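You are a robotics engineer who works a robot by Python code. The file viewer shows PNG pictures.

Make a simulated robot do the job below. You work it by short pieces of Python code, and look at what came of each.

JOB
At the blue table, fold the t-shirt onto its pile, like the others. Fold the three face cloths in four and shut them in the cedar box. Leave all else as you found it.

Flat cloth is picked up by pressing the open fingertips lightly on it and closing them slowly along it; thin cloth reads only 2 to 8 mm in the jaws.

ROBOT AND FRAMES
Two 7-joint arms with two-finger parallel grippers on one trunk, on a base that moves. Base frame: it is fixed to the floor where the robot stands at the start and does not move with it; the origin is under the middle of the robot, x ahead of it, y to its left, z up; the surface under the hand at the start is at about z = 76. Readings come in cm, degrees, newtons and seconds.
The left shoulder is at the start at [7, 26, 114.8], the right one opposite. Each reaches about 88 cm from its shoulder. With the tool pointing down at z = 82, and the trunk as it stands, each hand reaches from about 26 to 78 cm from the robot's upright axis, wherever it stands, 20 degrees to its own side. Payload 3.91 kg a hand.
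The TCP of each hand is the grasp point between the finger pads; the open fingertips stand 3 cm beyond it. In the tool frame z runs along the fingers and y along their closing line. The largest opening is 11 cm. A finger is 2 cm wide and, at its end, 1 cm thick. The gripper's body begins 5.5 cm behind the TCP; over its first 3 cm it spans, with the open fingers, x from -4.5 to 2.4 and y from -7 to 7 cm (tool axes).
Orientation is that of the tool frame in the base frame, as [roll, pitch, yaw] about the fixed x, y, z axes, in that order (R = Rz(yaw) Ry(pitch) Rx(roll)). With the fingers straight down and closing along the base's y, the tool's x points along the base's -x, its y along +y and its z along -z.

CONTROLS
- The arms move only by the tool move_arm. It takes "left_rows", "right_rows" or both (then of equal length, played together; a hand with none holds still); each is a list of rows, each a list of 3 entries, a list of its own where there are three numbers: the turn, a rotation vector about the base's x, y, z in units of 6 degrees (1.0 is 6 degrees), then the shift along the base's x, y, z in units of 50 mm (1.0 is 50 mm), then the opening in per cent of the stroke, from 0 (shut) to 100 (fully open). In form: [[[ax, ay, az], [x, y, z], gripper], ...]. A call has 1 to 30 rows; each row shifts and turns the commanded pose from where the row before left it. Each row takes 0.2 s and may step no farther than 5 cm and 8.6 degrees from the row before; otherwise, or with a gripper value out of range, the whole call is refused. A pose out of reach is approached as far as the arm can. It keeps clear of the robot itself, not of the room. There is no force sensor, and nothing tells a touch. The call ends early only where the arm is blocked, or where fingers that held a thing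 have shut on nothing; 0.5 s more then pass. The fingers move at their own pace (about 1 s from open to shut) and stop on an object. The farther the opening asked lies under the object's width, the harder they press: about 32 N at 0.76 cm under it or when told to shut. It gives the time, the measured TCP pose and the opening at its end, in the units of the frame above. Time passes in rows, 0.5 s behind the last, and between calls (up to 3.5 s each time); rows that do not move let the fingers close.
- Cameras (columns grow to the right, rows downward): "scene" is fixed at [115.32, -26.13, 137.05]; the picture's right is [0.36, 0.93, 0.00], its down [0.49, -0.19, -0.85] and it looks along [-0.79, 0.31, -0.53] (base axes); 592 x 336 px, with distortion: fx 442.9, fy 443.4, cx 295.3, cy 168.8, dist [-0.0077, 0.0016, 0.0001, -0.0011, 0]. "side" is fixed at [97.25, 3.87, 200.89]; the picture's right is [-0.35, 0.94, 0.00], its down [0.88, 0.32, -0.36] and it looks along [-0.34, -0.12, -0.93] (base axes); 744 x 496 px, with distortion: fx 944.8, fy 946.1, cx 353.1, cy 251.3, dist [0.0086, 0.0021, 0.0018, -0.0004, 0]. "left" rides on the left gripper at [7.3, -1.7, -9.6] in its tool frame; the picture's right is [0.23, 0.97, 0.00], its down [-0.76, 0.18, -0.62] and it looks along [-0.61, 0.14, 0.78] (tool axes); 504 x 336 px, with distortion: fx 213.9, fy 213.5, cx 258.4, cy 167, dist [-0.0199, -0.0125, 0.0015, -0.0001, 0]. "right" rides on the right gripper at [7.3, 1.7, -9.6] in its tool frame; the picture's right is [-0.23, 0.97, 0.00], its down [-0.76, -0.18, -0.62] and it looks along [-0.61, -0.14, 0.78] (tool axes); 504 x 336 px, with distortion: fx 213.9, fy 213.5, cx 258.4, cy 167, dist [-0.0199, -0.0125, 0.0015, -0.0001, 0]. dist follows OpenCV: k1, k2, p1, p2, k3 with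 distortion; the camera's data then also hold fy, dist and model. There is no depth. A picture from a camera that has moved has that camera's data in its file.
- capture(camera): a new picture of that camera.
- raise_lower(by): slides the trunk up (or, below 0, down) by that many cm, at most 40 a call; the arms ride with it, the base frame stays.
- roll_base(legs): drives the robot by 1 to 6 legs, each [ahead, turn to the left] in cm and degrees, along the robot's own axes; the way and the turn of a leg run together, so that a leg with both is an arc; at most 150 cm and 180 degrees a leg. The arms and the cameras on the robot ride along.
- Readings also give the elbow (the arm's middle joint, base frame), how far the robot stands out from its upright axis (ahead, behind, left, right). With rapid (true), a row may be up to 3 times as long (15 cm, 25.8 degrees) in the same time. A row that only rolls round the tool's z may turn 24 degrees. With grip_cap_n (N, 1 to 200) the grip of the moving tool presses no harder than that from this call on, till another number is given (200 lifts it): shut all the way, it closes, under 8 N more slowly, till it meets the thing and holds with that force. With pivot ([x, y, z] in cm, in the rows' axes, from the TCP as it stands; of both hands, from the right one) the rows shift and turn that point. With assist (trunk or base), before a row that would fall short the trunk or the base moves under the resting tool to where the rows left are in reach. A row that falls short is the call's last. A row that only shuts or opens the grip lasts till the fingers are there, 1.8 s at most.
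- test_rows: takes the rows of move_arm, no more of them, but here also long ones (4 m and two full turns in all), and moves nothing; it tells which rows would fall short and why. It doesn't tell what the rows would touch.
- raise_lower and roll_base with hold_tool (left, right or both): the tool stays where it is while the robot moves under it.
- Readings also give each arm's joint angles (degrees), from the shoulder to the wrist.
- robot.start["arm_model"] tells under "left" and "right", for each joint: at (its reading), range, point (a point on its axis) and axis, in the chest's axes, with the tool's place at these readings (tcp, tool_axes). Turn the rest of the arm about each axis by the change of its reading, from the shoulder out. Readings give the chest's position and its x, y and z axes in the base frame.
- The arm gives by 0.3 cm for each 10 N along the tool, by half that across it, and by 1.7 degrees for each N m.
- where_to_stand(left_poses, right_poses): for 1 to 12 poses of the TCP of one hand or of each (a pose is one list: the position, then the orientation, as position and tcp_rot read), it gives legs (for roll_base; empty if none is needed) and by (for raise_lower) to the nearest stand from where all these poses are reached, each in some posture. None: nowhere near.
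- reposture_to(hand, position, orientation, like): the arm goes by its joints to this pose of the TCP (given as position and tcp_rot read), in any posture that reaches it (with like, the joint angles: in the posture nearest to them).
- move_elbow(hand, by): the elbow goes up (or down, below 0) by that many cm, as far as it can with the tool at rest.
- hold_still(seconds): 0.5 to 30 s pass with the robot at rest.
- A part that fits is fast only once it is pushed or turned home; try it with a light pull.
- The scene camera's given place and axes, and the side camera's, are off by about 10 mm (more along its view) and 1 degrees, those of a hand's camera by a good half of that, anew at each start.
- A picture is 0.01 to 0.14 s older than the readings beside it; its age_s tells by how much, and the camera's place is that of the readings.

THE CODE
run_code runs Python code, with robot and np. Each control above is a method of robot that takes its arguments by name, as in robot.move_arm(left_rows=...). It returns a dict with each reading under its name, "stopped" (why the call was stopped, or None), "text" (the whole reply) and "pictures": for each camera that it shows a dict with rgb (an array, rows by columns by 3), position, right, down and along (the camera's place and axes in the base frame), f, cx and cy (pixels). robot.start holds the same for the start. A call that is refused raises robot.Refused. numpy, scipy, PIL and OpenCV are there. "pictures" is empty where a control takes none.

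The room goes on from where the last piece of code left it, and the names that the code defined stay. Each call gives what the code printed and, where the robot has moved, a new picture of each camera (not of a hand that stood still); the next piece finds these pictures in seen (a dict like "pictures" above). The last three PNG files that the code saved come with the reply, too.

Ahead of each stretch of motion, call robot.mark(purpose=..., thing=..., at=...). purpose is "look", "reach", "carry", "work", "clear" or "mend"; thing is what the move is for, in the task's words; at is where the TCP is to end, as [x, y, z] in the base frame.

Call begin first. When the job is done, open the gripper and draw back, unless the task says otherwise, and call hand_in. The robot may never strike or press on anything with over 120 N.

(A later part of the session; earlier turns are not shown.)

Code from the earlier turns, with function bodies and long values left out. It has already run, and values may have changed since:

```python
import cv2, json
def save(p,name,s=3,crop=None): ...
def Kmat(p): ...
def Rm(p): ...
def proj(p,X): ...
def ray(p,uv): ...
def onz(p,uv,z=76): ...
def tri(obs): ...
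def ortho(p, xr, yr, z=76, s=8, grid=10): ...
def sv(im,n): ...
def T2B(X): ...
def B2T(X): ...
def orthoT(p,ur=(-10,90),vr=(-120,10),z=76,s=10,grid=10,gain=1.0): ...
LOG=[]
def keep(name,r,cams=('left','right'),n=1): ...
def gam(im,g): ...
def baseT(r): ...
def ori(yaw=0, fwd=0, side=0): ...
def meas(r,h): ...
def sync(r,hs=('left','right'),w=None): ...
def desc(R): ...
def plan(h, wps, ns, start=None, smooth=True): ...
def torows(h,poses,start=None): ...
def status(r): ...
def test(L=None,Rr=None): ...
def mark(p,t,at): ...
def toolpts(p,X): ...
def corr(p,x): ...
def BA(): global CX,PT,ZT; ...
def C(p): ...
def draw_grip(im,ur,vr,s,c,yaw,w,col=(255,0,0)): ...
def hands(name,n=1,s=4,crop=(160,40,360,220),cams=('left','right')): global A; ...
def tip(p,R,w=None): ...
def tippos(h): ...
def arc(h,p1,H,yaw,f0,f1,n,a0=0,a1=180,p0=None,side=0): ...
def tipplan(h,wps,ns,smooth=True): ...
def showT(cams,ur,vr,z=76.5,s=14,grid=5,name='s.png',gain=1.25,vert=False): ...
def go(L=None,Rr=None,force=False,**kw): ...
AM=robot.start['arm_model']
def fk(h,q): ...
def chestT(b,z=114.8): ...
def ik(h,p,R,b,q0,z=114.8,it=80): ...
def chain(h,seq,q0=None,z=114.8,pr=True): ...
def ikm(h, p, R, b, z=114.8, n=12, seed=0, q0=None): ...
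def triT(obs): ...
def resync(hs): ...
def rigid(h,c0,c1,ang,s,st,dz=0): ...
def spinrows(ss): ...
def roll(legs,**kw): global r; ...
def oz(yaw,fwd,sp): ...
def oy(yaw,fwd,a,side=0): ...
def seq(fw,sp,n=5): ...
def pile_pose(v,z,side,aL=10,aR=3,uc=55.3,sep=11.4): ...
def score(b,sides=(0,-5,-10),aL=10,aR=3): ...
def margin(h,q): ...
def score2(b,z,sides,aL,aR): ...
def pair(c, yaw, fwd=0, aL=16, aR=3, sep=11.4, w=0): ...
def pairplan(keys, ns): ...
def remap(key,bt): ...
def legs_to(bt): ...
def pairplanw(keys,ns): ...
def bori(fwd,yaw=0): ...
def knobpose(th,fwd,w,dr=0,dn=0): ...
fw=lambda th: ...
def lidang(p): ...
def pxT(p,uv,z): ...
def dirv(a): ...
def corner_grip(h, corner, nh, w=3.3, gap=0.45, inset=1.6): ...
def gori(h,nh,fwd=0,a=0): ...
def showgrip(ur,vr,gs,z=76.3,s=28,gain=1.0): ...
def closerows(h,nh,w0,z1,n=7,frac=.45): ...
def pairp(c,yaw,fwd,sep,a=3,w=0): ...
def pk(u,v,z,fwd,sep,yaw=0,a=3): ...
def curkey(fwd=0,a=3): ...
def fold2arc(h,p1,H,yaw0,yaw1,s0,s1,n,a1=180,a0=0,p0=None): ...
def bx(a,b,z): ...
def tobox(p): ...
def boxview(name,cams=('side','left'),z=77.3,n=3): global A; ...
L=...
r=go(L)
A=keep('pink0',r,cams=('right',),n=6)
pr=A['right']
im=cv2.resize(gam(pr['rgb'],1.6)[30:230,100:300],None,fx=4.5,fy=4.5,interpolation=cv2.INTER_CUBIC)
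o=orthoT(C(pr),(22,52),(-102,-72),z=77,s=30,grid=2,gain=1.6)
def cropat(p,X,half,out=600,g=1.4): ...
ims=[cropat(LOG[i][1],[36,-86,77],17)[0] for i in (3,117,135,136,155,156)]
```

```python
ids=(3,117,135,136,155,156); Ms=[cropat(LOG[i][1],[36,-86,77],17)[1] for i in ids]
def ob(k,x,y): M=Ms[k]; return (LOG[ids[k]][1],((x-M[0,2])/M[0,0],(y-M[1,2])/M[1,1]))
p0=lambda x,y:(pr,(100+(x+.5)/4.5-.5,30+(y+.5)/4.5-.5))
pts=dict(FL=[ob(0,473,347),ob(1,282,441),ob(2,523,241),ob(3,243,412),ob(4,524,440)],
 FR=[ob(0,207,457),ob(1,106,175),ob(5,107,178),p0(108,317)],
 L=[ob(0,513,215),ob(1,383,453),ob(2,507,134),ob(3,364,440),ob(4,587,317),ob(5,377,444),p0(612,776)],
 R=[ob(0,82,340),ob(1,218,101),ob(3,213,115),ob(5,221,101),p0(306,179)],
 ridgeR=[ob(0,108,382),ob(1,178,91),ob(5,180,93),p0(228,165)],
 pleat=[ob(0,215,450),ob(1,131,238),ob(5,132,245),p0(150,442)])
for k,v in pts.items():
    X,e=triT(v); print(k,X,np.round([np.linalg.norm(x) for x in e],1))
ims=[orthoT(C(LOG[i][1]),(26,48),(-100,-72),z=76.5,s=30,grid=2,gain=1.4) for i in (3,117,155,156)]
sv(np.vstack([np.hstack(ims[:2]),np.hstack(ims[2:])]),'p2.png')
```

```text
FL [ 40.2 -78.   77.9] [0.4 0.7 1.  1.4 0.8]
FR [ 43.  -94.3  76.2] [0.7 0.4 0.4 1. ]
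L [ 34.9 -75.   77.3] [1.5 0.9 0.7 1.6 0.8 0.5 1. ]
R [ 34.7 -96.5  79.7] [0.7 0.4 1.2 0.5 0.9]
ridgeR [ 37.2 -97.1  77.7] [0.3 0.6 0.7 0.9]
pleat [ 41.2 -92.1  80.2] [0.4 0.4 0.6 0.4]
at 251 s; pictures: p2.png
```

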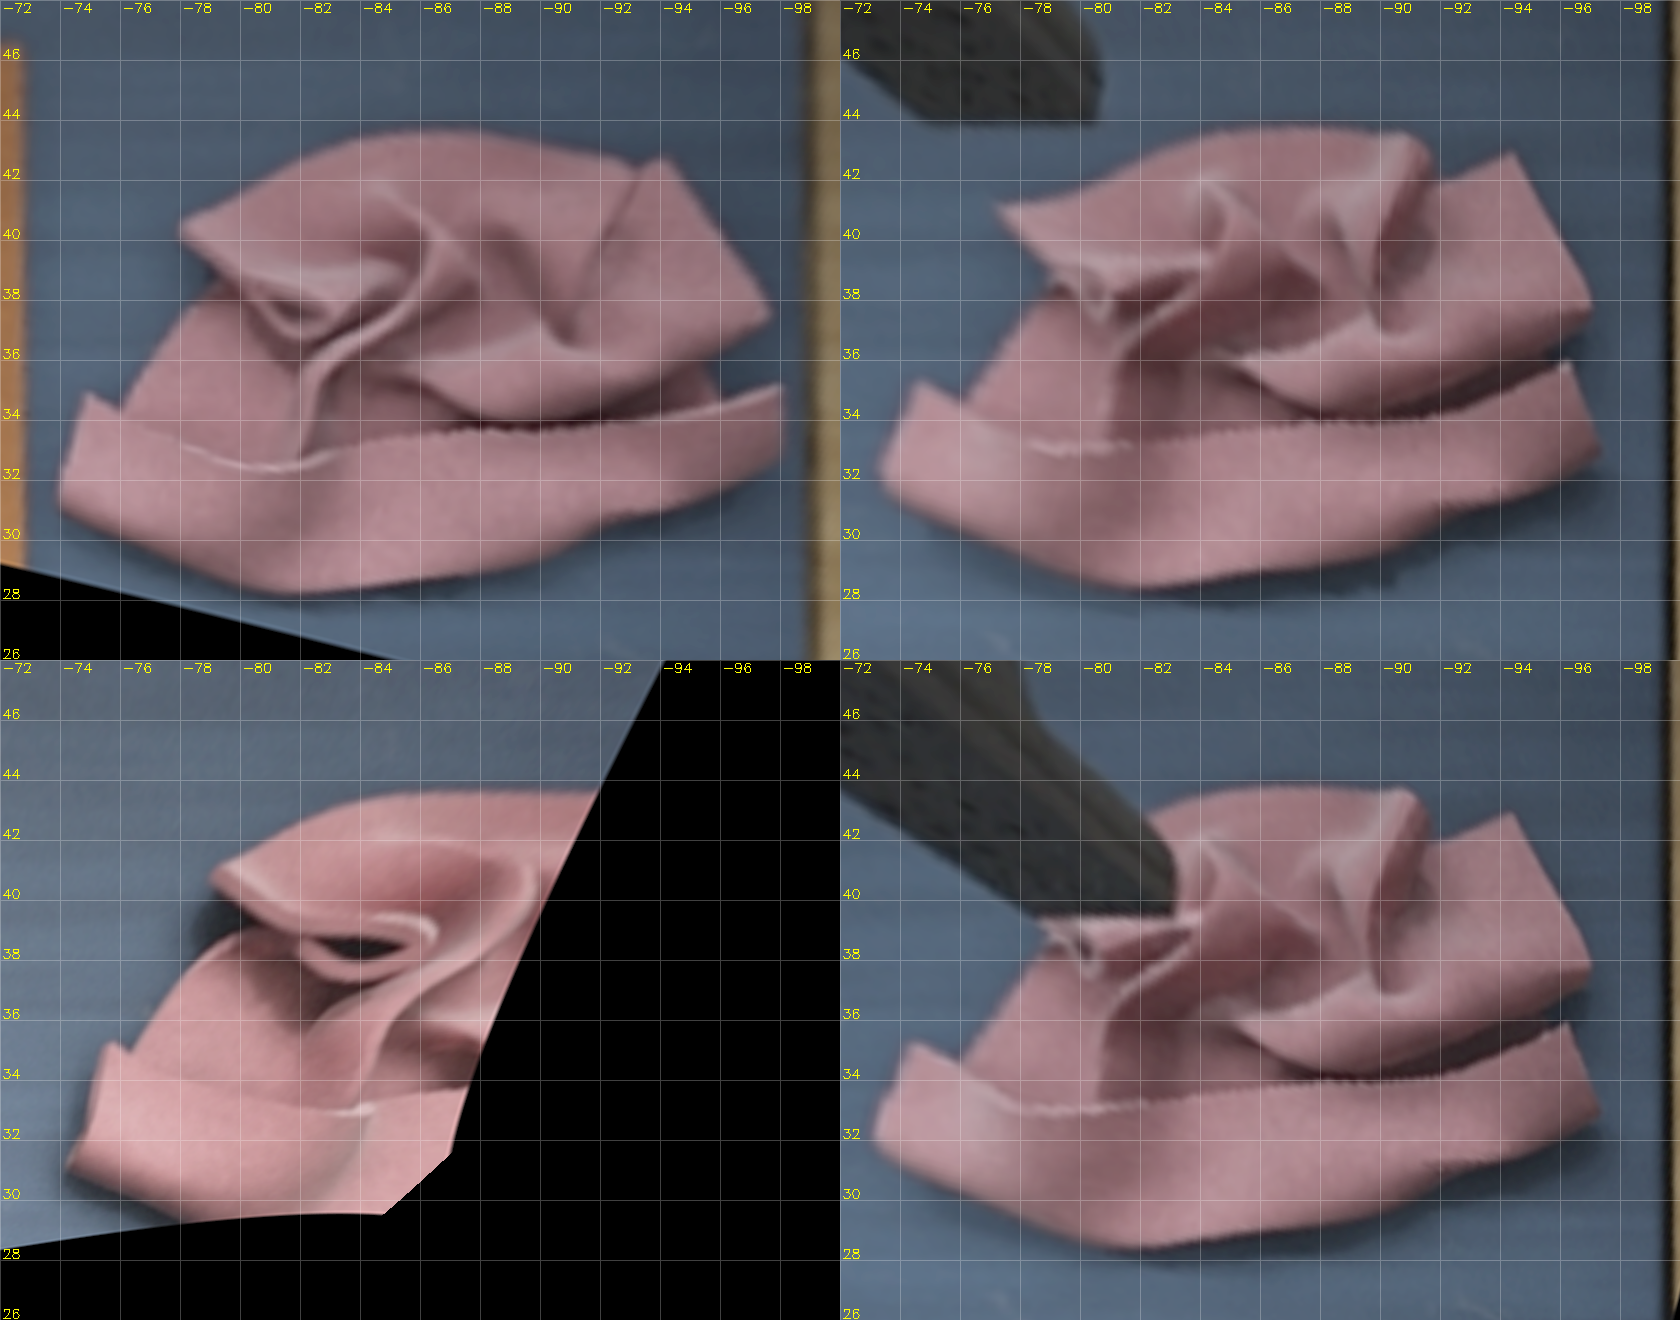

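```python
gL=corner_grip('left',(40.2,-78.0),30,w=2.7,gap=.5,inset=1.5); gL[2]=76.3
gR=corner_grip('right',(43.0,-94.3),23,w=3.2,gap=.45,inset=1.25); gR[2]=76.05
RL=gori('left',30,-7,8); RR=gori('right',23,-3,5)
print(gL,gR)
for b in [(-19,-56.3,-25),(-11.2,-58.2,-27),(-9.3,-58.7,-28),(-9.3,-58.7,-32)]:
    print(b,ikm('left',tip(gL,RL)[0],RL,b,z=114,q0=r.get('left_joints')) if False else '')
print([k for k in r.keys()])
```

```text
[ 40.12727587 -79.77403811  76.3       ] [ 41.36095502 -93.63778284  76.05      ]
(-19, -56.3, -25) 
(-11.2, -58.2, -27) 
(-9.3, -58.7, -28) 
(-9.3, -58.7, -32) 
['stopped', 'text', 't', 'left_position', 'left_tcp_rot', 'left_gripper_width', 'left_joint angles', 'left_elbow', 'right_position', 'right_tcp_rot', 'right_gripper_width', 'right_joint angles', 'right_elbow', "left joints allow a turn about the tool's z of", 'trunk travel left (down, up)', 'robot x, y, heading', 'stands out', 'chest position', 'chest axes', 'pictures']
at 251 s; pictures: none, as the robot has not moved
```

```python
print(AM['left']['range'],AM['right']['range'], r['trunk travel left (down, up)'])
for b in [(-19,-56.3,-25),(-11.2,-58.2,-27),(-9.3,-58.7,-28),(-9.3,-58.7,-33)]:
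    for h,g,Rg in(('left',gL,RL),('right',gR,RR)):
        e,q,el=ikm(h,tip(g,Rg)[0],Rg,b,z=114,q0=np.array(r[h+'_joint angles']))[0]
        print(b,h,round(e,2),np.round(q),np.round(el))
```

```text
[[-66.0, 170.0], [-23.0, 147.0], [-147.0, 147.0], [2.0, 144.0], [-84.0, 84.0], [-115.0, 115.0], [-172.0, 172.0]] [[-66.0, 170.0], [-23.0, 147.0], [-147.0, 147.0], [2.0, 144.0], [-84.0, 84.0], [-115.0, 115.0], [-172.0, 172.0]] [-64.9, 29.1]
(-19, -56.3, -25) left 0.0 [  88.    2. -109.   55.  -63.   12.  113.] [[ -5. -42. 114.]
 [ -2. -36. 114.]
 [  9. -40. 114.]
 [ 32. -53. 112.]
 [ 40. -75. 105.]
 [ 41. -76.  98.]
 [ 41. -77.  93.]]
(-19, -56.3, -25) right 2.82 [  87.  -13. -146.   23.  -52.   50.    9.] [[-21. -76. 114.]
 [-24. -83. 114.]
 [-13. -85. 114.]
 [ 14. -89. 110.]
 [ 36. -90. 103.]
 [ 39. -95.  98.]
 [ 40. -94.  93.]]
(-11.2, -58.2, -27) left 0.0 [  89.   10. -107.   84.  -62.    1.  132.] [[  4. -45. 114.]
 [  7. -38. 114.]
 [ 18. -41. 114.]
 [ 42. -52. 112.]
 [ 41. -74. 106.]
 [ 41. -76.  98.]
 [ 41. -77.  93.]]
(-11.2, -58.2, -27) right 0.01 [  91.   -8. -131.   42.  -64.   35.    6.] [[-14. -78. 114.]
 [-17. -85. 114.]
 [ -6. -88. 114.]
 [ 20. -95. 113.]
 [ 41. -91. 105.]
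 [ 43. -95.  98.]
 [ 43. -95.  92.]]
(-9.3, -58.7, -28) left 0.0 [  89.   12. -107.   90.  -62.   -2.  136.] [[  6. -45. 114.]
 [  9. -39. 114.]
 [ 20. -42. 114.]
 [ 45. -52. 113.]
 [ 41. -74. 106.]
 [ 41. -76.  98.]
 [ 41. -77.  93.]]
(-9.3, -58.7, -28) right 0.01 [  92.   -5. -125.   50.  -65.   29.    9.] [[-12. -79. 114.]
 [-15. -85. 114.]
 [ -5. -89. 114.]
 [ 21. -97. 114.]
 [ 42. -92. 105.]
 [ 43. -95.  98.]
 [ 43. -95.  92.]]
(-9.3, -58.7, -33) left 0.0 [  89.   19. -108.   96.  -62.   -4.  140.] [[  7. -47. 114.]
 [ 11. -41. 114.]
 [ 22. -43. 114.]
 [ 47. -53. 113.]
 [ 42. -75. 106.]
 [ 41. -76.  98.]
 [ 41. -77.  93.]]
(-9.3, -58.7, -33) right 0.02 [  91.  -16. -137.   39.  -60.   41.    8.] [[-14. -78. 114.]
 [-18. -84. 114.]
 [ -7. -88. 114.]
 [ 19. -93. 113.]
 [ 41. -91. 104.]
 [ 43. -95.  98.]
 [ 43. -95.  92.]]
at 251 s; pictures: none, as the robot has not moved
```

```python
mark('reach','pink face cloth',tip(gL,RL)[0])
L=tipplan('left',[((25.5,-34,95),ori(-18,0,0),3.2),((26,-49,93),gori('left',30+26,-3,4),2.7)],[4,4])
r=go(L)
roll([[9.5,-26]],hold_tool='right')
print(r['right_position'],tippos('left'),tippos('right'))
```

```text
t=253.7 stopped=None base=[-19.  -56.3  -0.6] chestz=113.9
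 left [ 25.81 -48.74  95.9 ] ori [-33.4   1.6  -4.7] w=2.68  err [-0.1   0.01 -0.09] 0.5deg  J=[117.2, 14.7, -110.4, 116.7, -62.2, 15.3, 159.3] elbow [ 22. -24. 130.]
 right [ 26.98 -91.83  92.01] ori [89.9  0.3 -0. ] w=8.01  err [0.   0.09 0.03] 0.1deg  J=[120.4, 46.9, -127.2, 117.0, -68.2, 11.6, 65.2] elbow [  12. -109.  126.] {"left joints allow a turn about the tool's z of": [330.0, -10.0]}
t=258.8 stopped=None base=[-10.1 -58.6 -26.5] chestz=114.0
 left [ 33.89 -71.48  95.93] ori [-59.6  -1.   -5.1] w=2.68  err [0. 0. 0.] 0.0deg  J=[116.7, 15.2, -109.8, 116.6, -62.6, 15.3, 158.8] elbow [ 41. -47. 130.]
 right [ 27.08 -91.85  91.92] ori [90.  -0.2 -0. ] w=8.01  err [0. 0. 0.] 0.0deg  J=[113.9, 16.4, -117.0, 111.0, -63.7, 14.7, 65.9] elbow [  12. -108.  128.] 
[96.24, -69.08, 91.92] [ 33.83681808 -71.75274445  92.94252981] [ 27.07244674 -91.84997801  88.92001828]
at 259 s; pictures: scene, left, side
```

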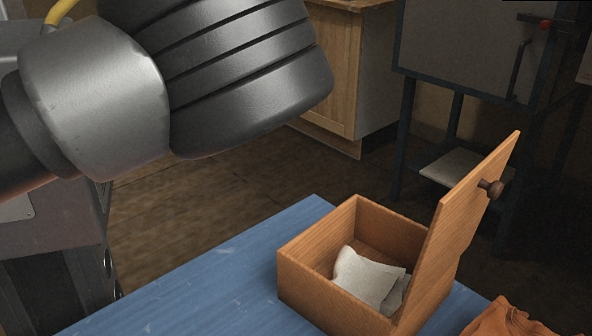

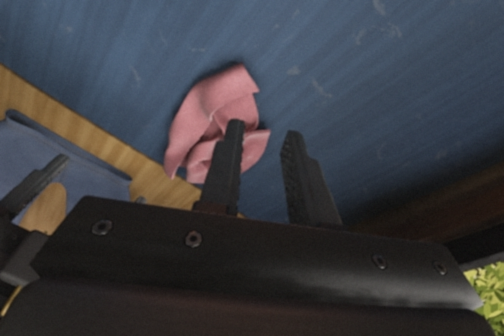

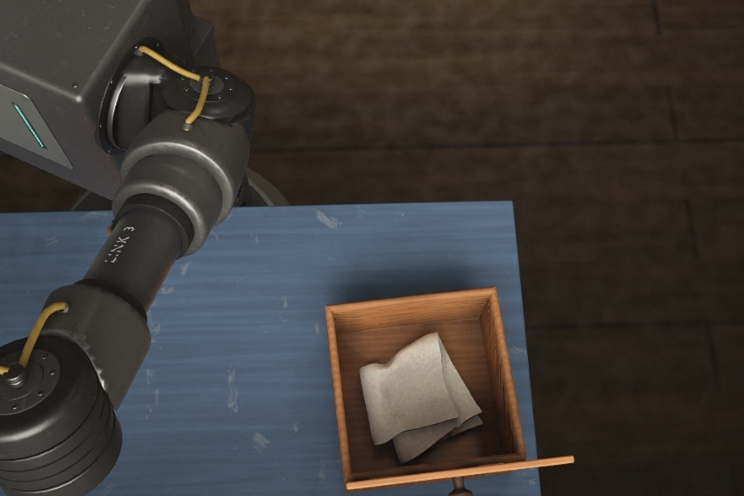

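```python
A0=keep('pink1',r,cams=('left','right'),n=2)
L=tipplan('left',[((38.3,-77.3,87),RL,2.7),((gL[0],gL[1],82),RL,2.7)],[4,3])
Rr=tipplan('right',[((37,-93.6,86.5),gori('right',16,-2,4),4.5),((gR[0],gR[1],82),RR,3.2)],[4,3])
r=go(L,Rr)
hands('pink_hover',n=3)
showgrip((34,48),(-99,-74),[(gL,-60,2.7),(gR,113,3.2)],z=76.5,s=34,gain=1.3)
```

```text
t=261.4 stopped=None base=[-10.1 -58.6 -26.5] chestz=114.0
 left [ 40.29 -79.15  84.92] ori [-59.7  -2.1 -10.6] w=2.68  err [ 0.06  0.08 -0.03] 0.3deg  J=[101.8, 8.9, -117.0, 92.4, -53.6, 8.8, 141.7] elbow [ 42. -52. 120.]
 right [ 41.59 -93.8   85.06] ori [112.8  -4.8   3.4] w=3.17  err [-0.02  0.02  0.08] 0.1deg  J=[100.7, -3.2, -128.9, 57.5, -62.5, 35.1, 14.4] elbow [ 20. -98. 119.] {"left joints allow a turn about the tool's z of": [330.0, -40.0], "right joints allow a turn about the tool's z of": [170.0, -200.0]}
at 261 s; pictures: scene, right, left, side, h.png, s.png
```

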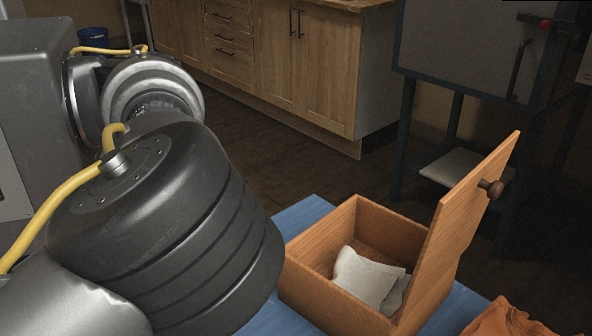

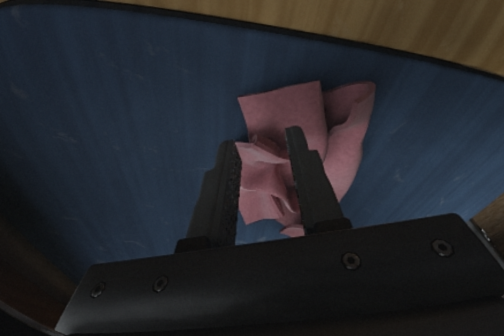

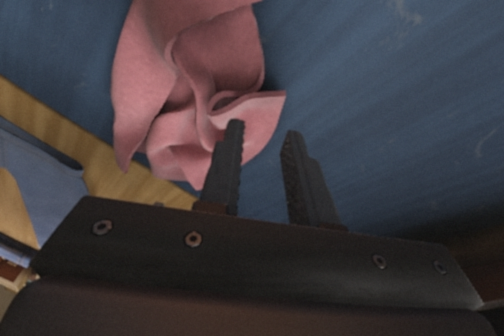

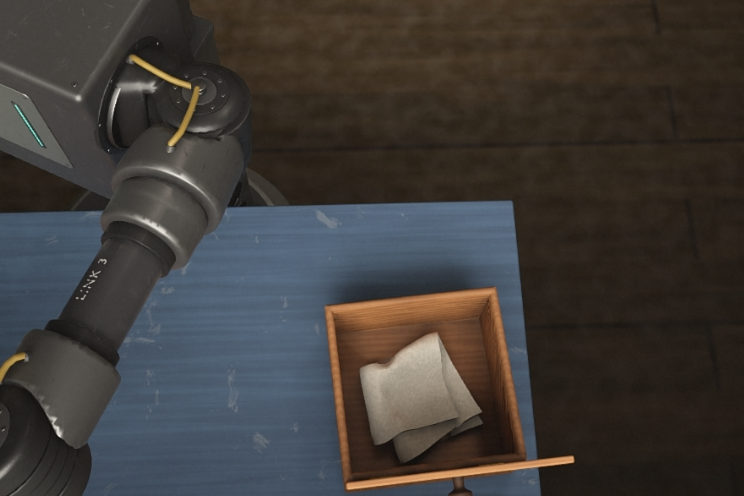

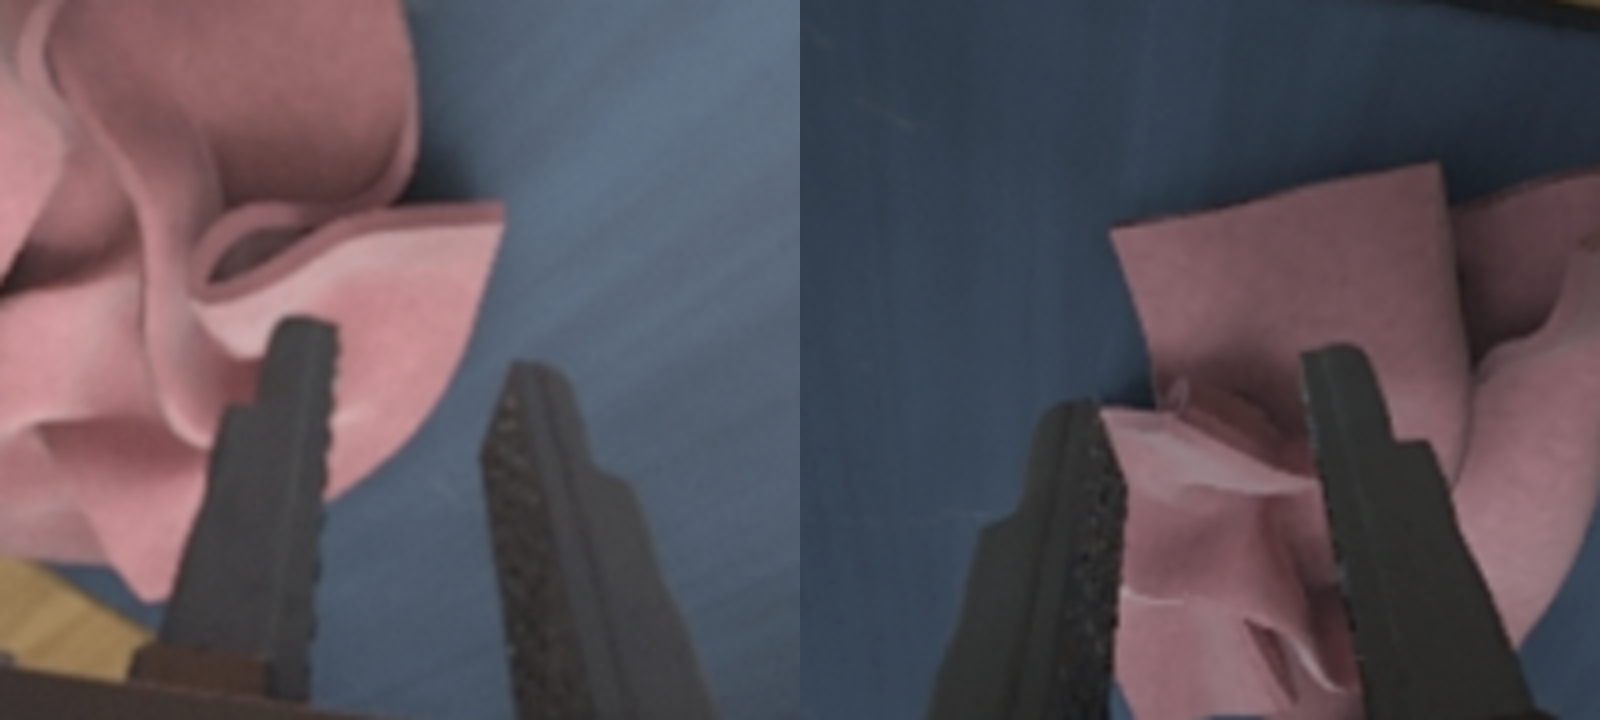

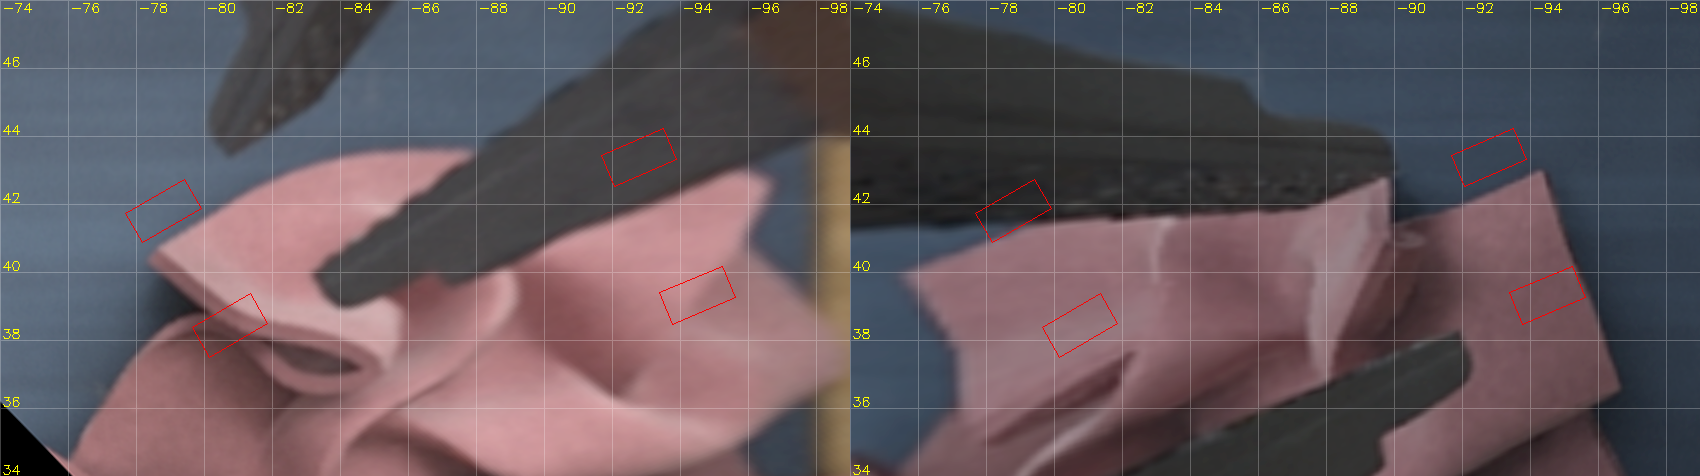

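```python
gL=corner_grip('left',(40.15,-78.0),32,w=2.8,gap=.7,inset=2.0); gL[2]=76.45
RL=gori('left',31,-7,8); gR[2]=76.1
L=tipplan('left',[((gL[0],gL[1],79.5),RL,2.8),((gL[0],gL[1],77.2),RL,2.8),(gL,RL,2.8)],[2,2,2])
Rr=tipplan('right',[((gR[0],gR[1],79.2),RR,3.2),((gR[0],gR[1],76.9),RR,3.2),(gR,RR,3.2)],[2,2,2])
r=go(L,Rr)
hands('pink_down',n=3)
```

```text
t=262.9 stopped=None base=[-10.1 -58.6 -26.5] chestz=114.1
 left [ 40.61 -79.53  79.57] ori [-58.7  -1.9 -10.8] w=2.68  err [-0.01  0.05  0.17] 0.4deg  J=[95.4, 7.5, -118.8, 87.4, -51.2, 5.3, 139.0] elbow [ 43. -53. 116.]
 right [ 41.6  -93.8   79.52] ori [112.8  -4.9   3.4] w=3.19  err [-0.01  0.01  0.44] 0.2deg  J=[93.4, -4.7, -128.8, 50.9, -62.3, 31.9, 11.1] elbow [ 21. -97. 114.] {"left joints allow a turn about the tool's z of": [320.0, -40.0], "right joints allow a turn about the tool's z of": [180.0, -200.0]}
at 263 s; pictures: scene, right, left, side, h.png
```

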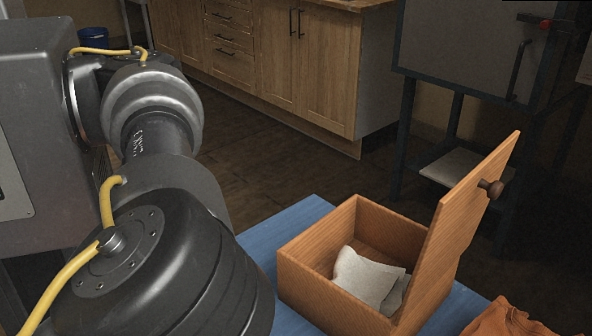

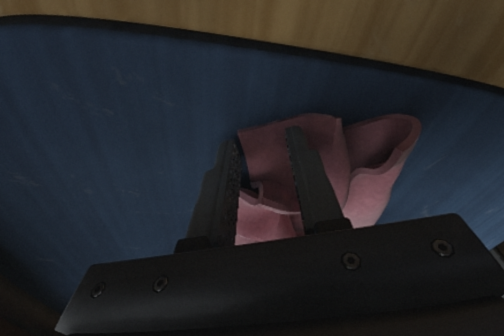

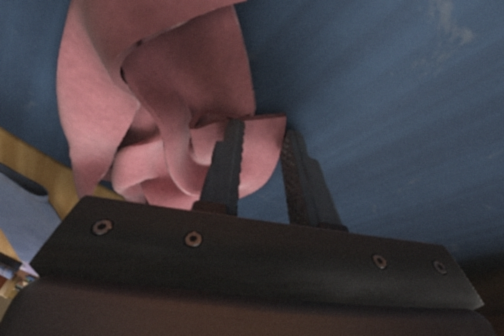

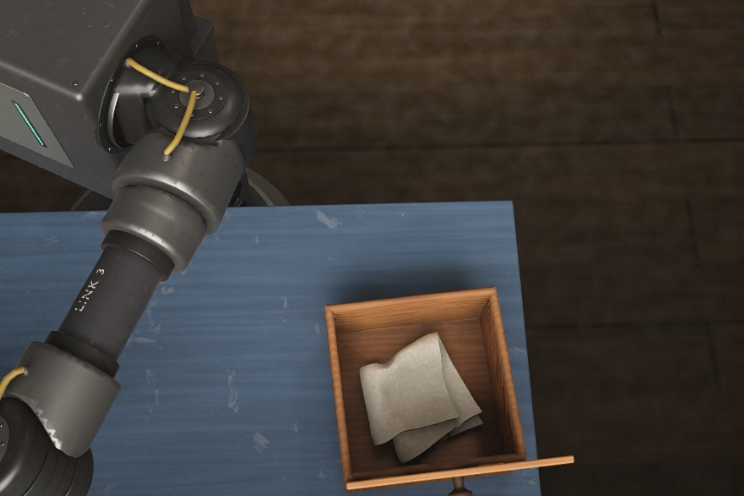

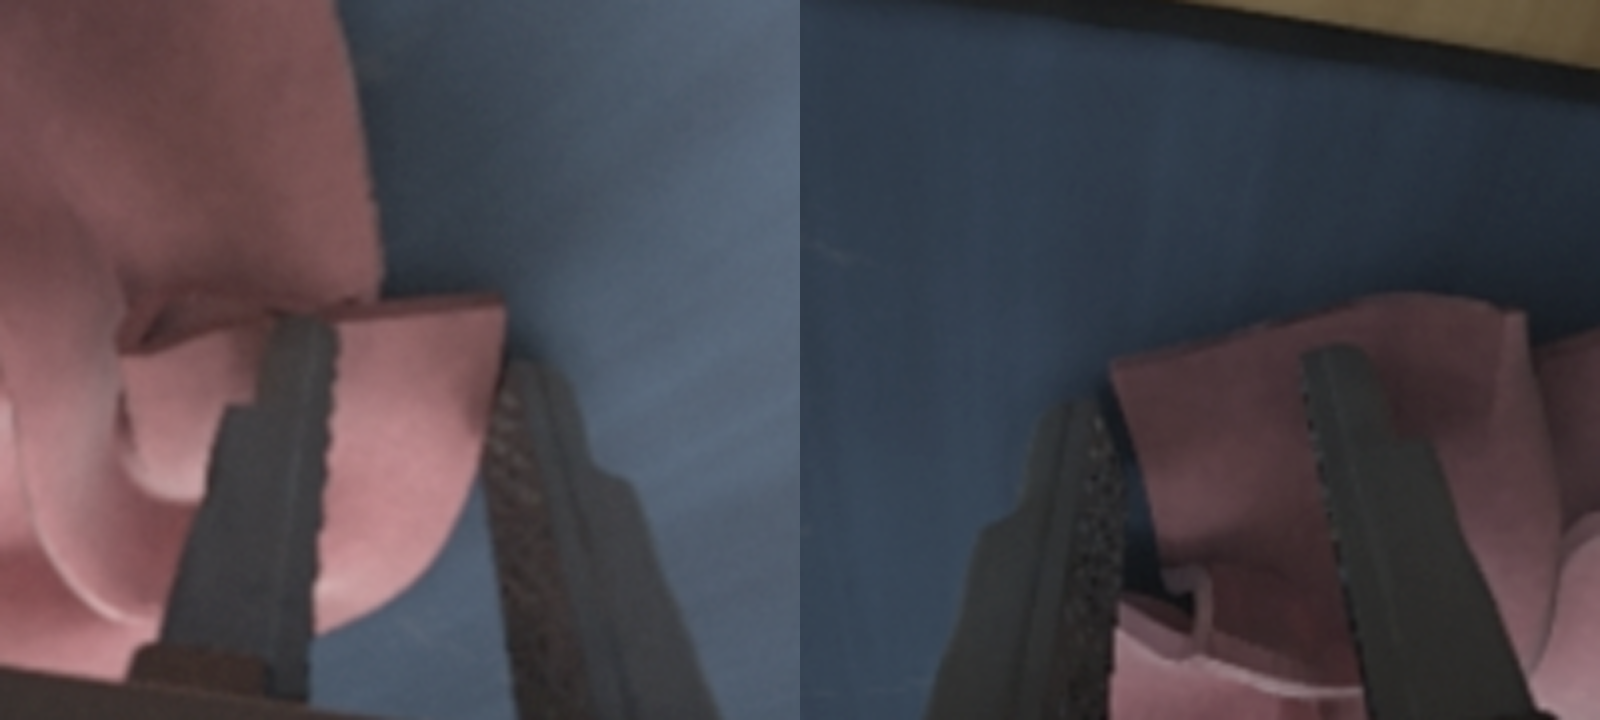

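```python
def closerows2(h,nh,w0,z0,z1,R=None,n=7,frac=.45,out=0.):
    t=tippos(h)+dirv(nh)*out; t[2]=z0; e=t-dirv(nh)*w0*frac; e[2]=z1
    a=t+(e-t)*0.04
    return tipplan(h,[(t,R,w0),(a,R,w0-.45),(t+(e-t)*.88,None,0),(e,None,0)],[1,1,n-1,1],smooth=False)
L=closerows2('left',31,2.8,76.3,76.4)
Rr=closerows2('right',23,3.2,76.1,76.2,R=gori('right',23,-8,5))
r=go(L,Rr)
hands('pink_closed',n=3); print(tippos('left'),tippos('right'))
```

```text
t=265.1 stopped=None base=[-10.1 -58.6 -26.5] chestz=114.0
 left [ 39.59 -80.06  79.57] ori [-58.4  -1.5 -10.6] w=0.00  err [0.04 0.17 0.22] 0.3deg  J=[95.2, 6.4, -118.1, 88.1, -52.1, 4.2, 141.0] elbow [ 42. -54. 116.]
 right [ 40.67 -94.16  79.59] ori [112.8  -9.2   1.6] w=0.52  err [0.15 0.12 0.43] 0.2deg  J=[93.1, -8.0, -132.9, 46.3, -66.0, 37.3, 8.3] elbow [ 21. -95. 114.] {"left joints allow a turn about the tool's z of": [320.0, -40.0], "right joints allow a turn about the tool's z of": [180.0, -190.0]}
[ 39.45136925 -80.76897958  76.4       ] [ 40.03542803 -94.20043567  76.2       ]
at 265 s; pictures: scene, right, left, side, h.png
```

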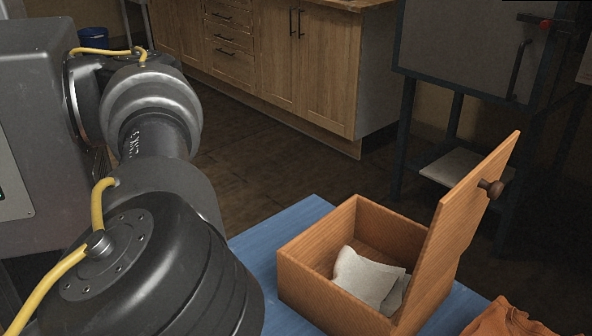

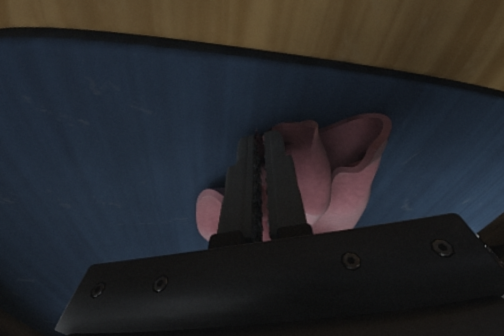

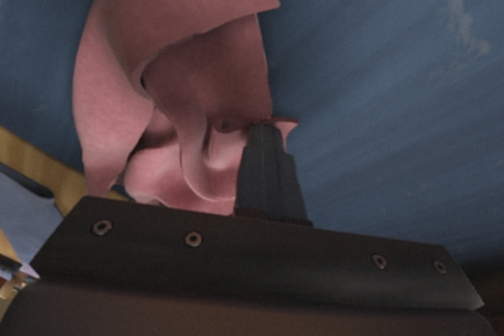

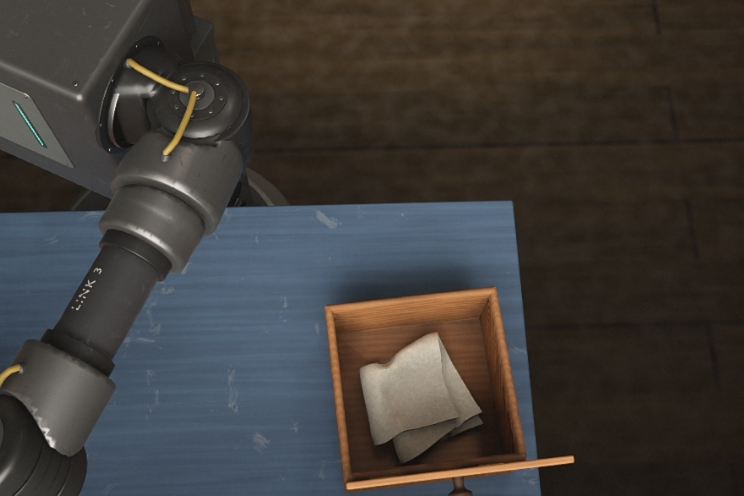

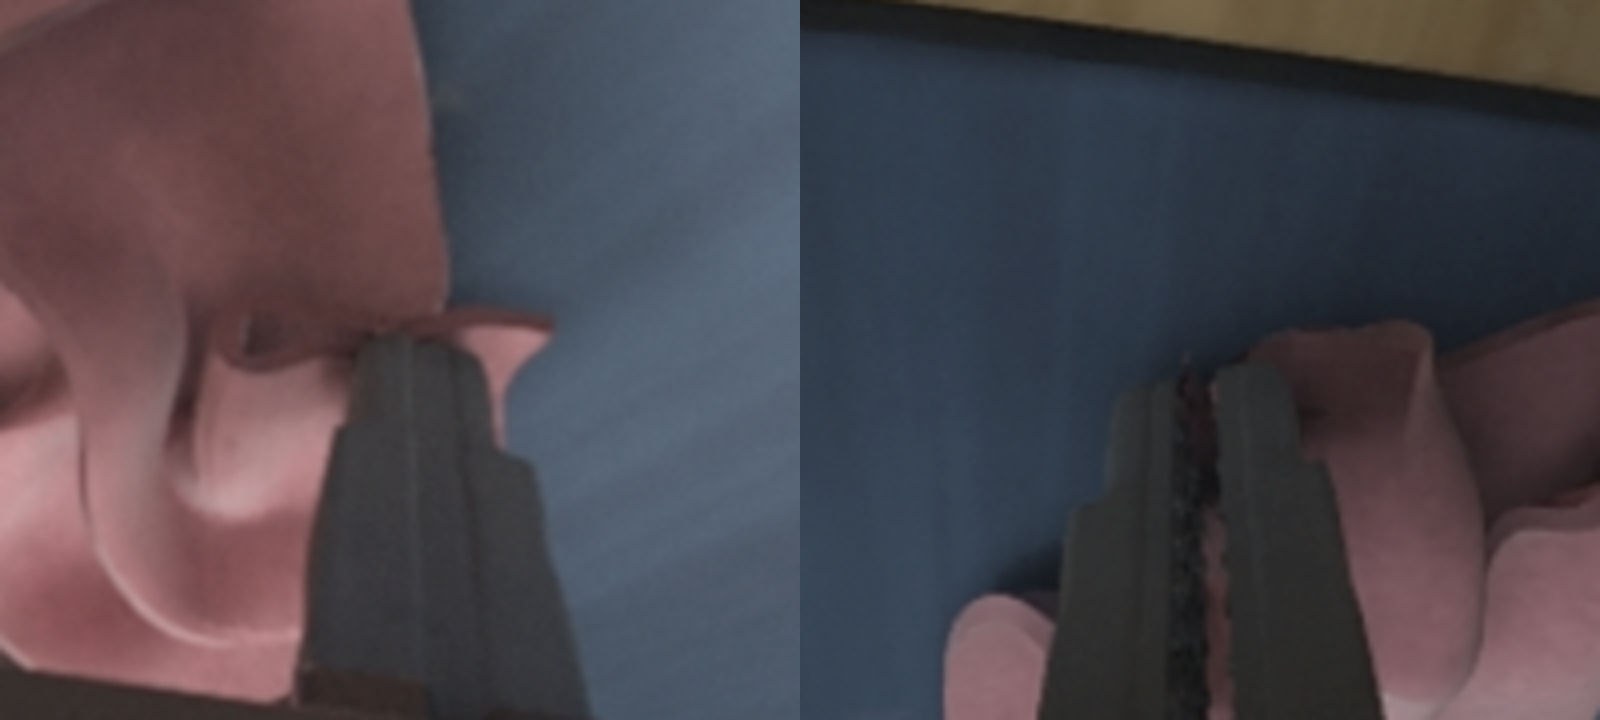

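```python
mark('mend','pink face cloth',(41.2,-81.6,79.2))
RL=gori('left',27,-3,2)
L=tipplan('left',[((39.7,-80.7,78.3),None,0.3),((40.8,-81.2,81.5),RL,3.0)],[2,3])
Rr=tipplan('right',[((40.1,-94.8,78.5),gori('right',20,-6,5),0),((40.5,-98,82),gori('right',10,-3,5),0)],[2,3])
r=go(L,Rr)
hands('pink_mend',n=3,s=3,crop=(130,0,400,240))
showgrip((34,48),(-99,-74),[],z=76.5,s=34,gain=1.3)
```

```text
t=266.6 stopped=None base=[-10.1 -58.6 -26.5] chestz=113.9
 left [ 40.93 -81.04  84.41] ori [-63.1  -2.   -2.9] w=3.01  err [ 0.04 -0.01 -0.08] 0.4deg  J=[102.0, 0.4, -119.8, 80.6, -58.8, 17.5, 135.5] elbow [ 40. -57. 120.]
 right [ 40.73 -98.23  84.99] ori [100.1  -4.1   4.6] w=0.49  err [0.03 0.   0.01] 0.3deg  J=[98.5, 2.5, -123.0, 55.2, -68.5, 31.1, 18.1] elbow [  19. -101.  118.] {"left joints allow a turn about the tool's z of": [320.0, -40.0], "right joints allow a turn about the tool's z of": [160.0, -210.0]}
at 267 s; pictures: scene, right, left, side, h.png, s.png
```

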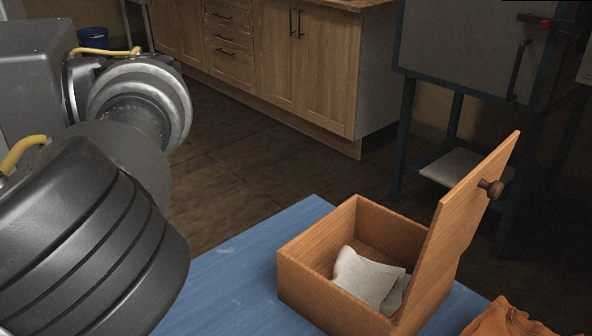

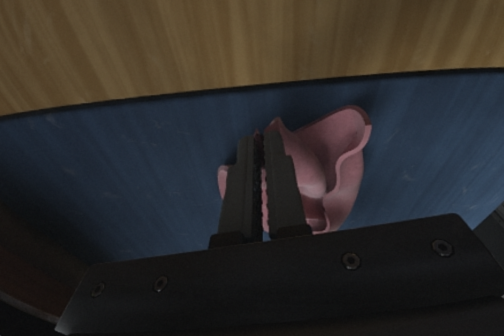

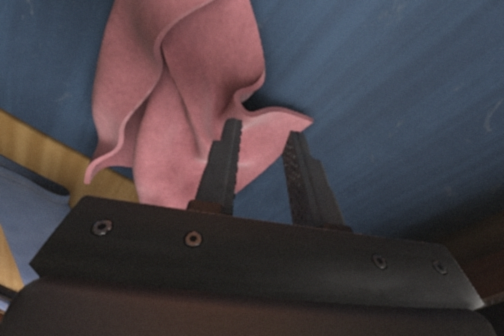

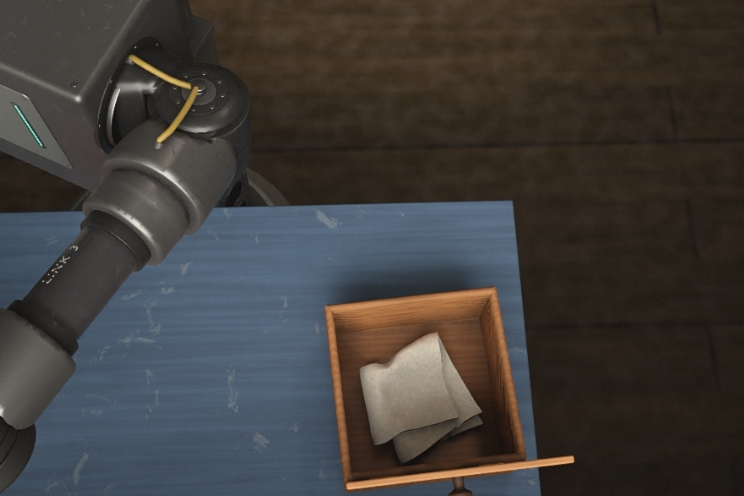

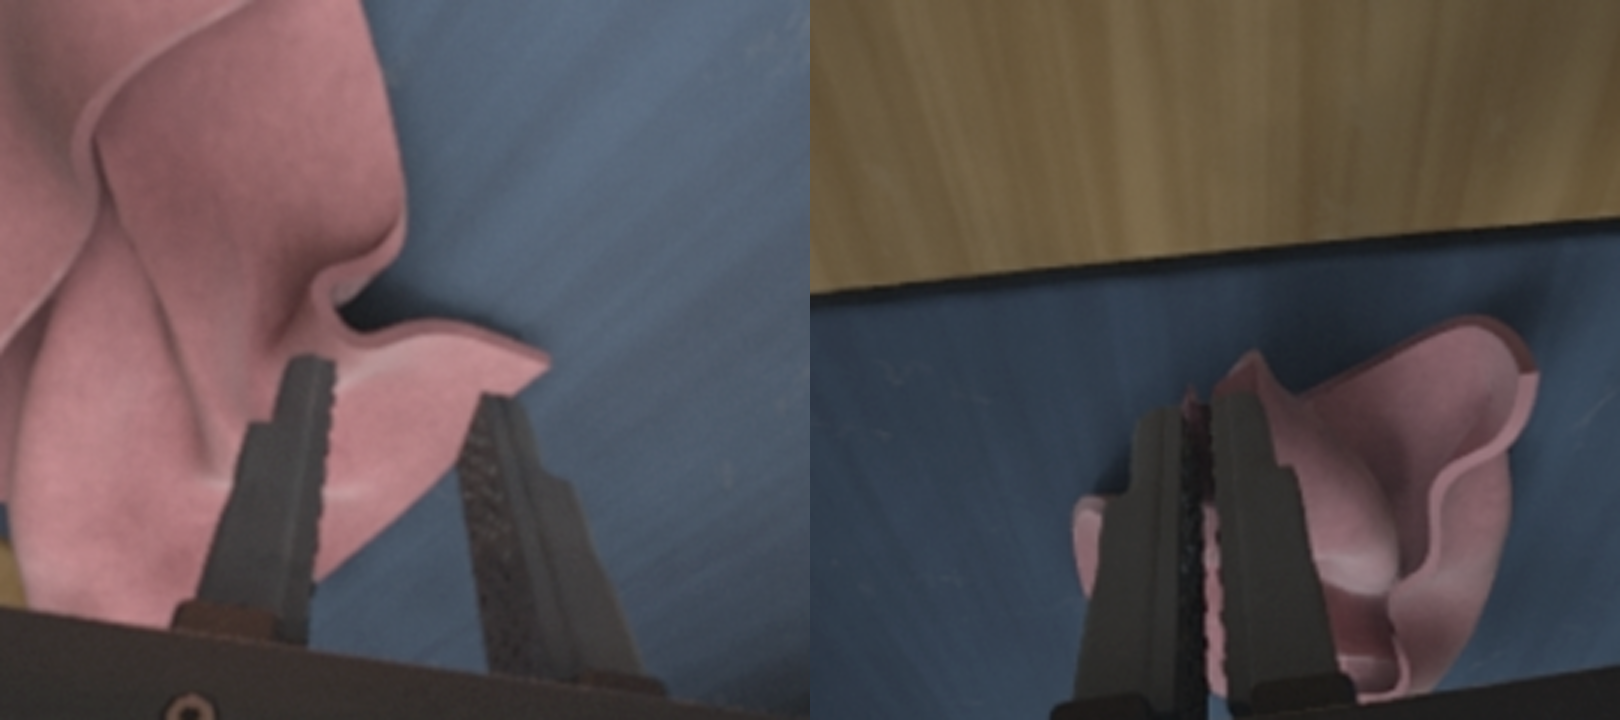

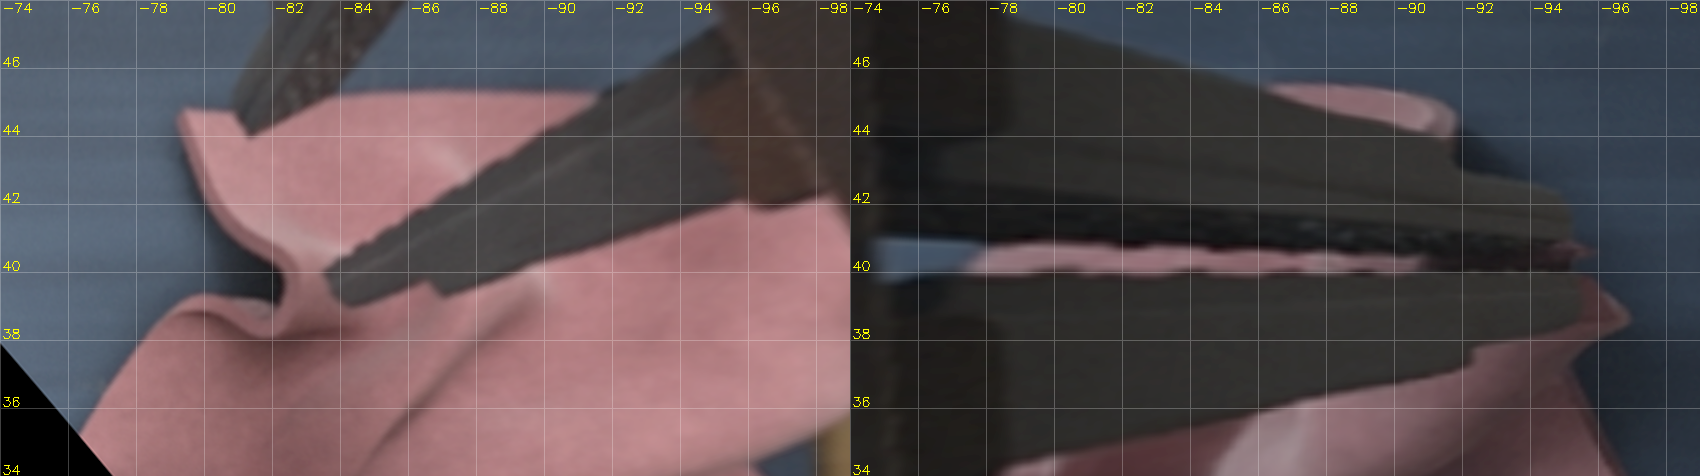

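```python
gL=corner_grip('left',(44.75,-79.3),5,w=3.2,gap=.55,inset=1.7); gL[2]=76.05
RL=gori('left',6,-2,2)
L=tipplan('left',[((gL[0]-.3,gL[1],79.5),gori('left',10,-2,2),3.2),((gL[0],gL[1],77.0),RL,3.2),(gL,RL,3.2)],[3,2,2])
r=go(L)
hands('pink_down2',n=3); print(gL)
```

```text
t=269.0 stopped=None base=[-10.1 -58.6 -26.5] chestz=113.9
 left [ 43.9  -80.96  79.21] ori [-84.   -1.9  -2.1] w=3.31  err [0.05 0.02 0.16] 0.2deg  J=[97.4, -2.5, -127.7, 70.8, -53.0, 20.3, 110.0] elbow [ 40. -59. 117.]
 right [ 40.68 -98.22  85.03] ori [100.1  -4.    4.5] w=0.49  err [-0.02  0.01  0.05] 0.3deg  J=[98.5, 2.5, -123.0, 55.3, -68.5, 31.0, 18.1] elbow [  19. -101.  118.] {"left joints allow a turn about the tool's z of": [290.0, -80.0]}
[ 43.75254086 -81.09376009  76.05      ]
at 269 s; pictures: scene, left, side, h.png
```

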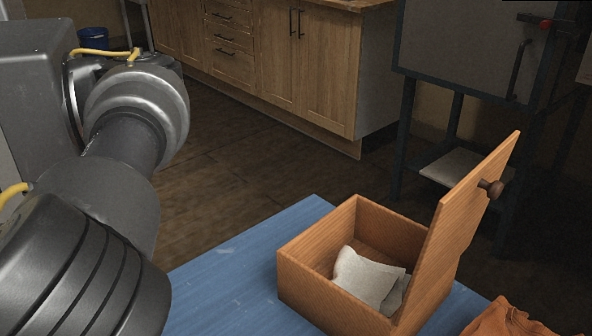

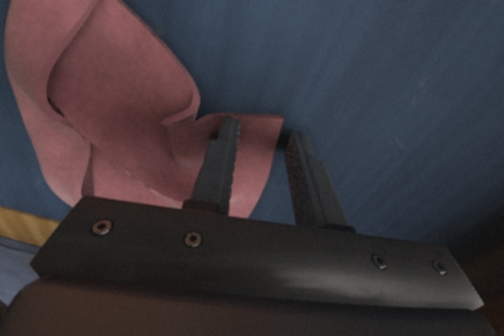

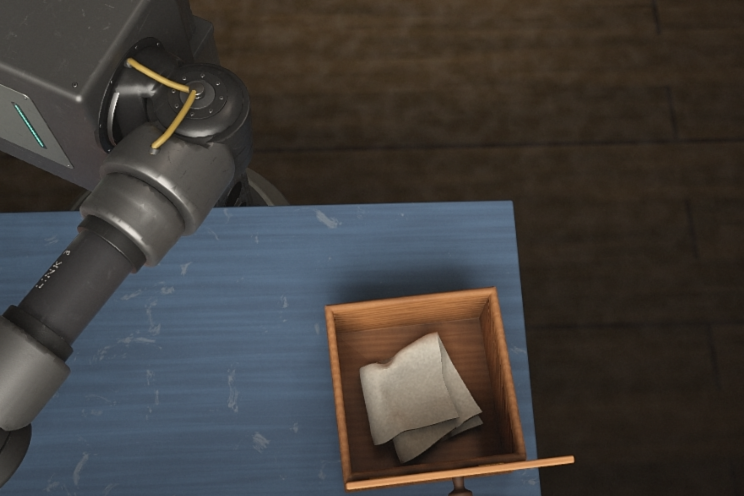

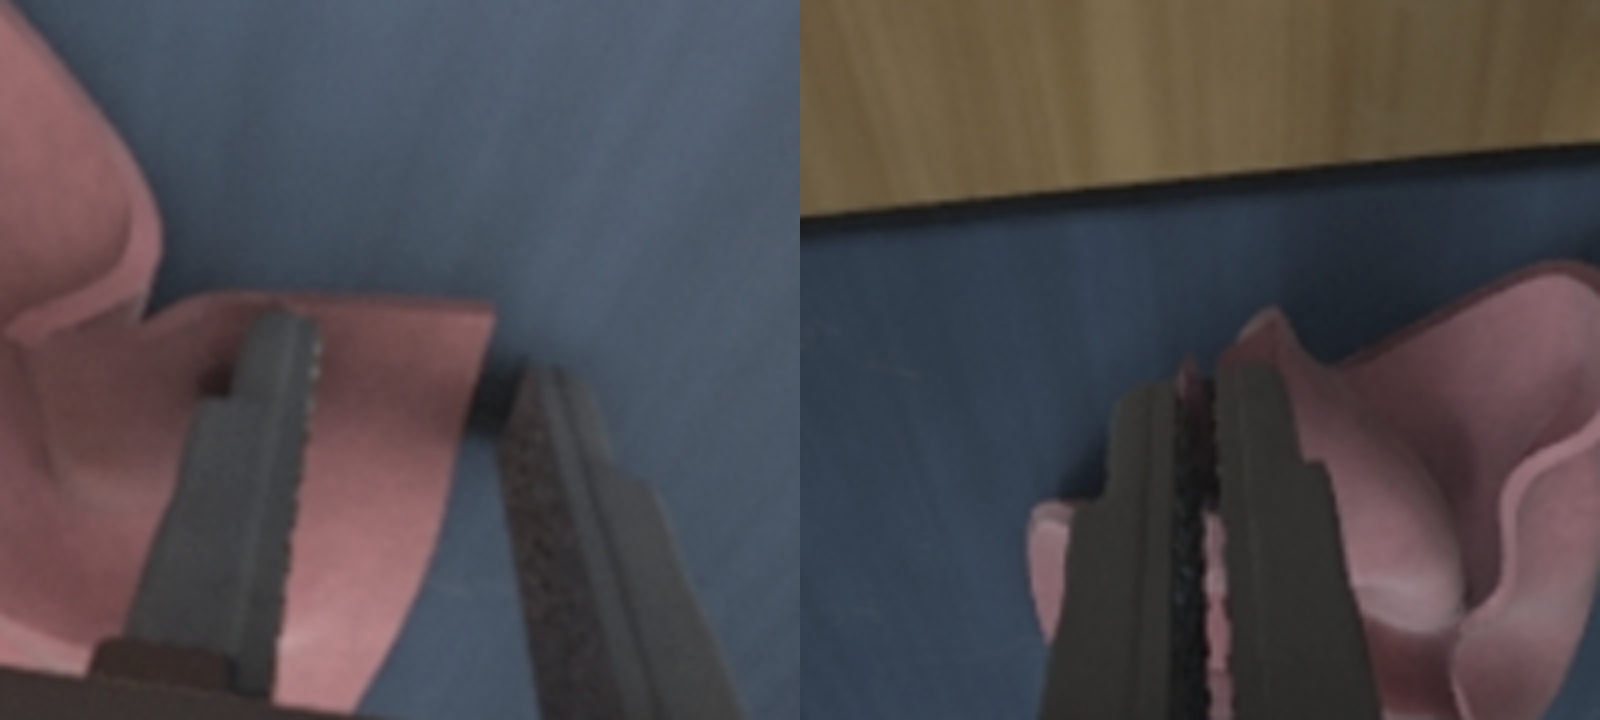

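```python
L=closerows('left',6,3.2,76.05)
r=go(L)
hands('pink_closed2',n=3); print(tippos('left'),tippos('right'))
```

```text
t=271.2 stopped=None base=[-10.1 -58.6 -26.5] chestz=113.9
 left [ 42.53 -81.08  79.26] ori [-84.1  -1.8  -2.2] w=0.41  err [0.11 0.05 0.21] 0.2deg  J=[97.6, -2.3, -126.4, 73.7, -53.5, 18.2, 112.0] elbow [ 40. -59. 117.]
 right [ 40.71 -98.21  85.  ] ori [100.1  -4.    4.5] w=0.49  err [0.01 0.02 0.02] 0.3deg  J=[98.5, 2.5, -123.0, 55.3, -68.5, 31.0, 18.1] elbow [  19. -101.  118.] {"left joints allow a turn about the tool's z of": [290.0, -70.0]}
[ 42.32042933 -81.24428108  76.05      ] [ 40.5 -98.   82. ]
at 271 s; pictures: scene, left, side, h.png
```

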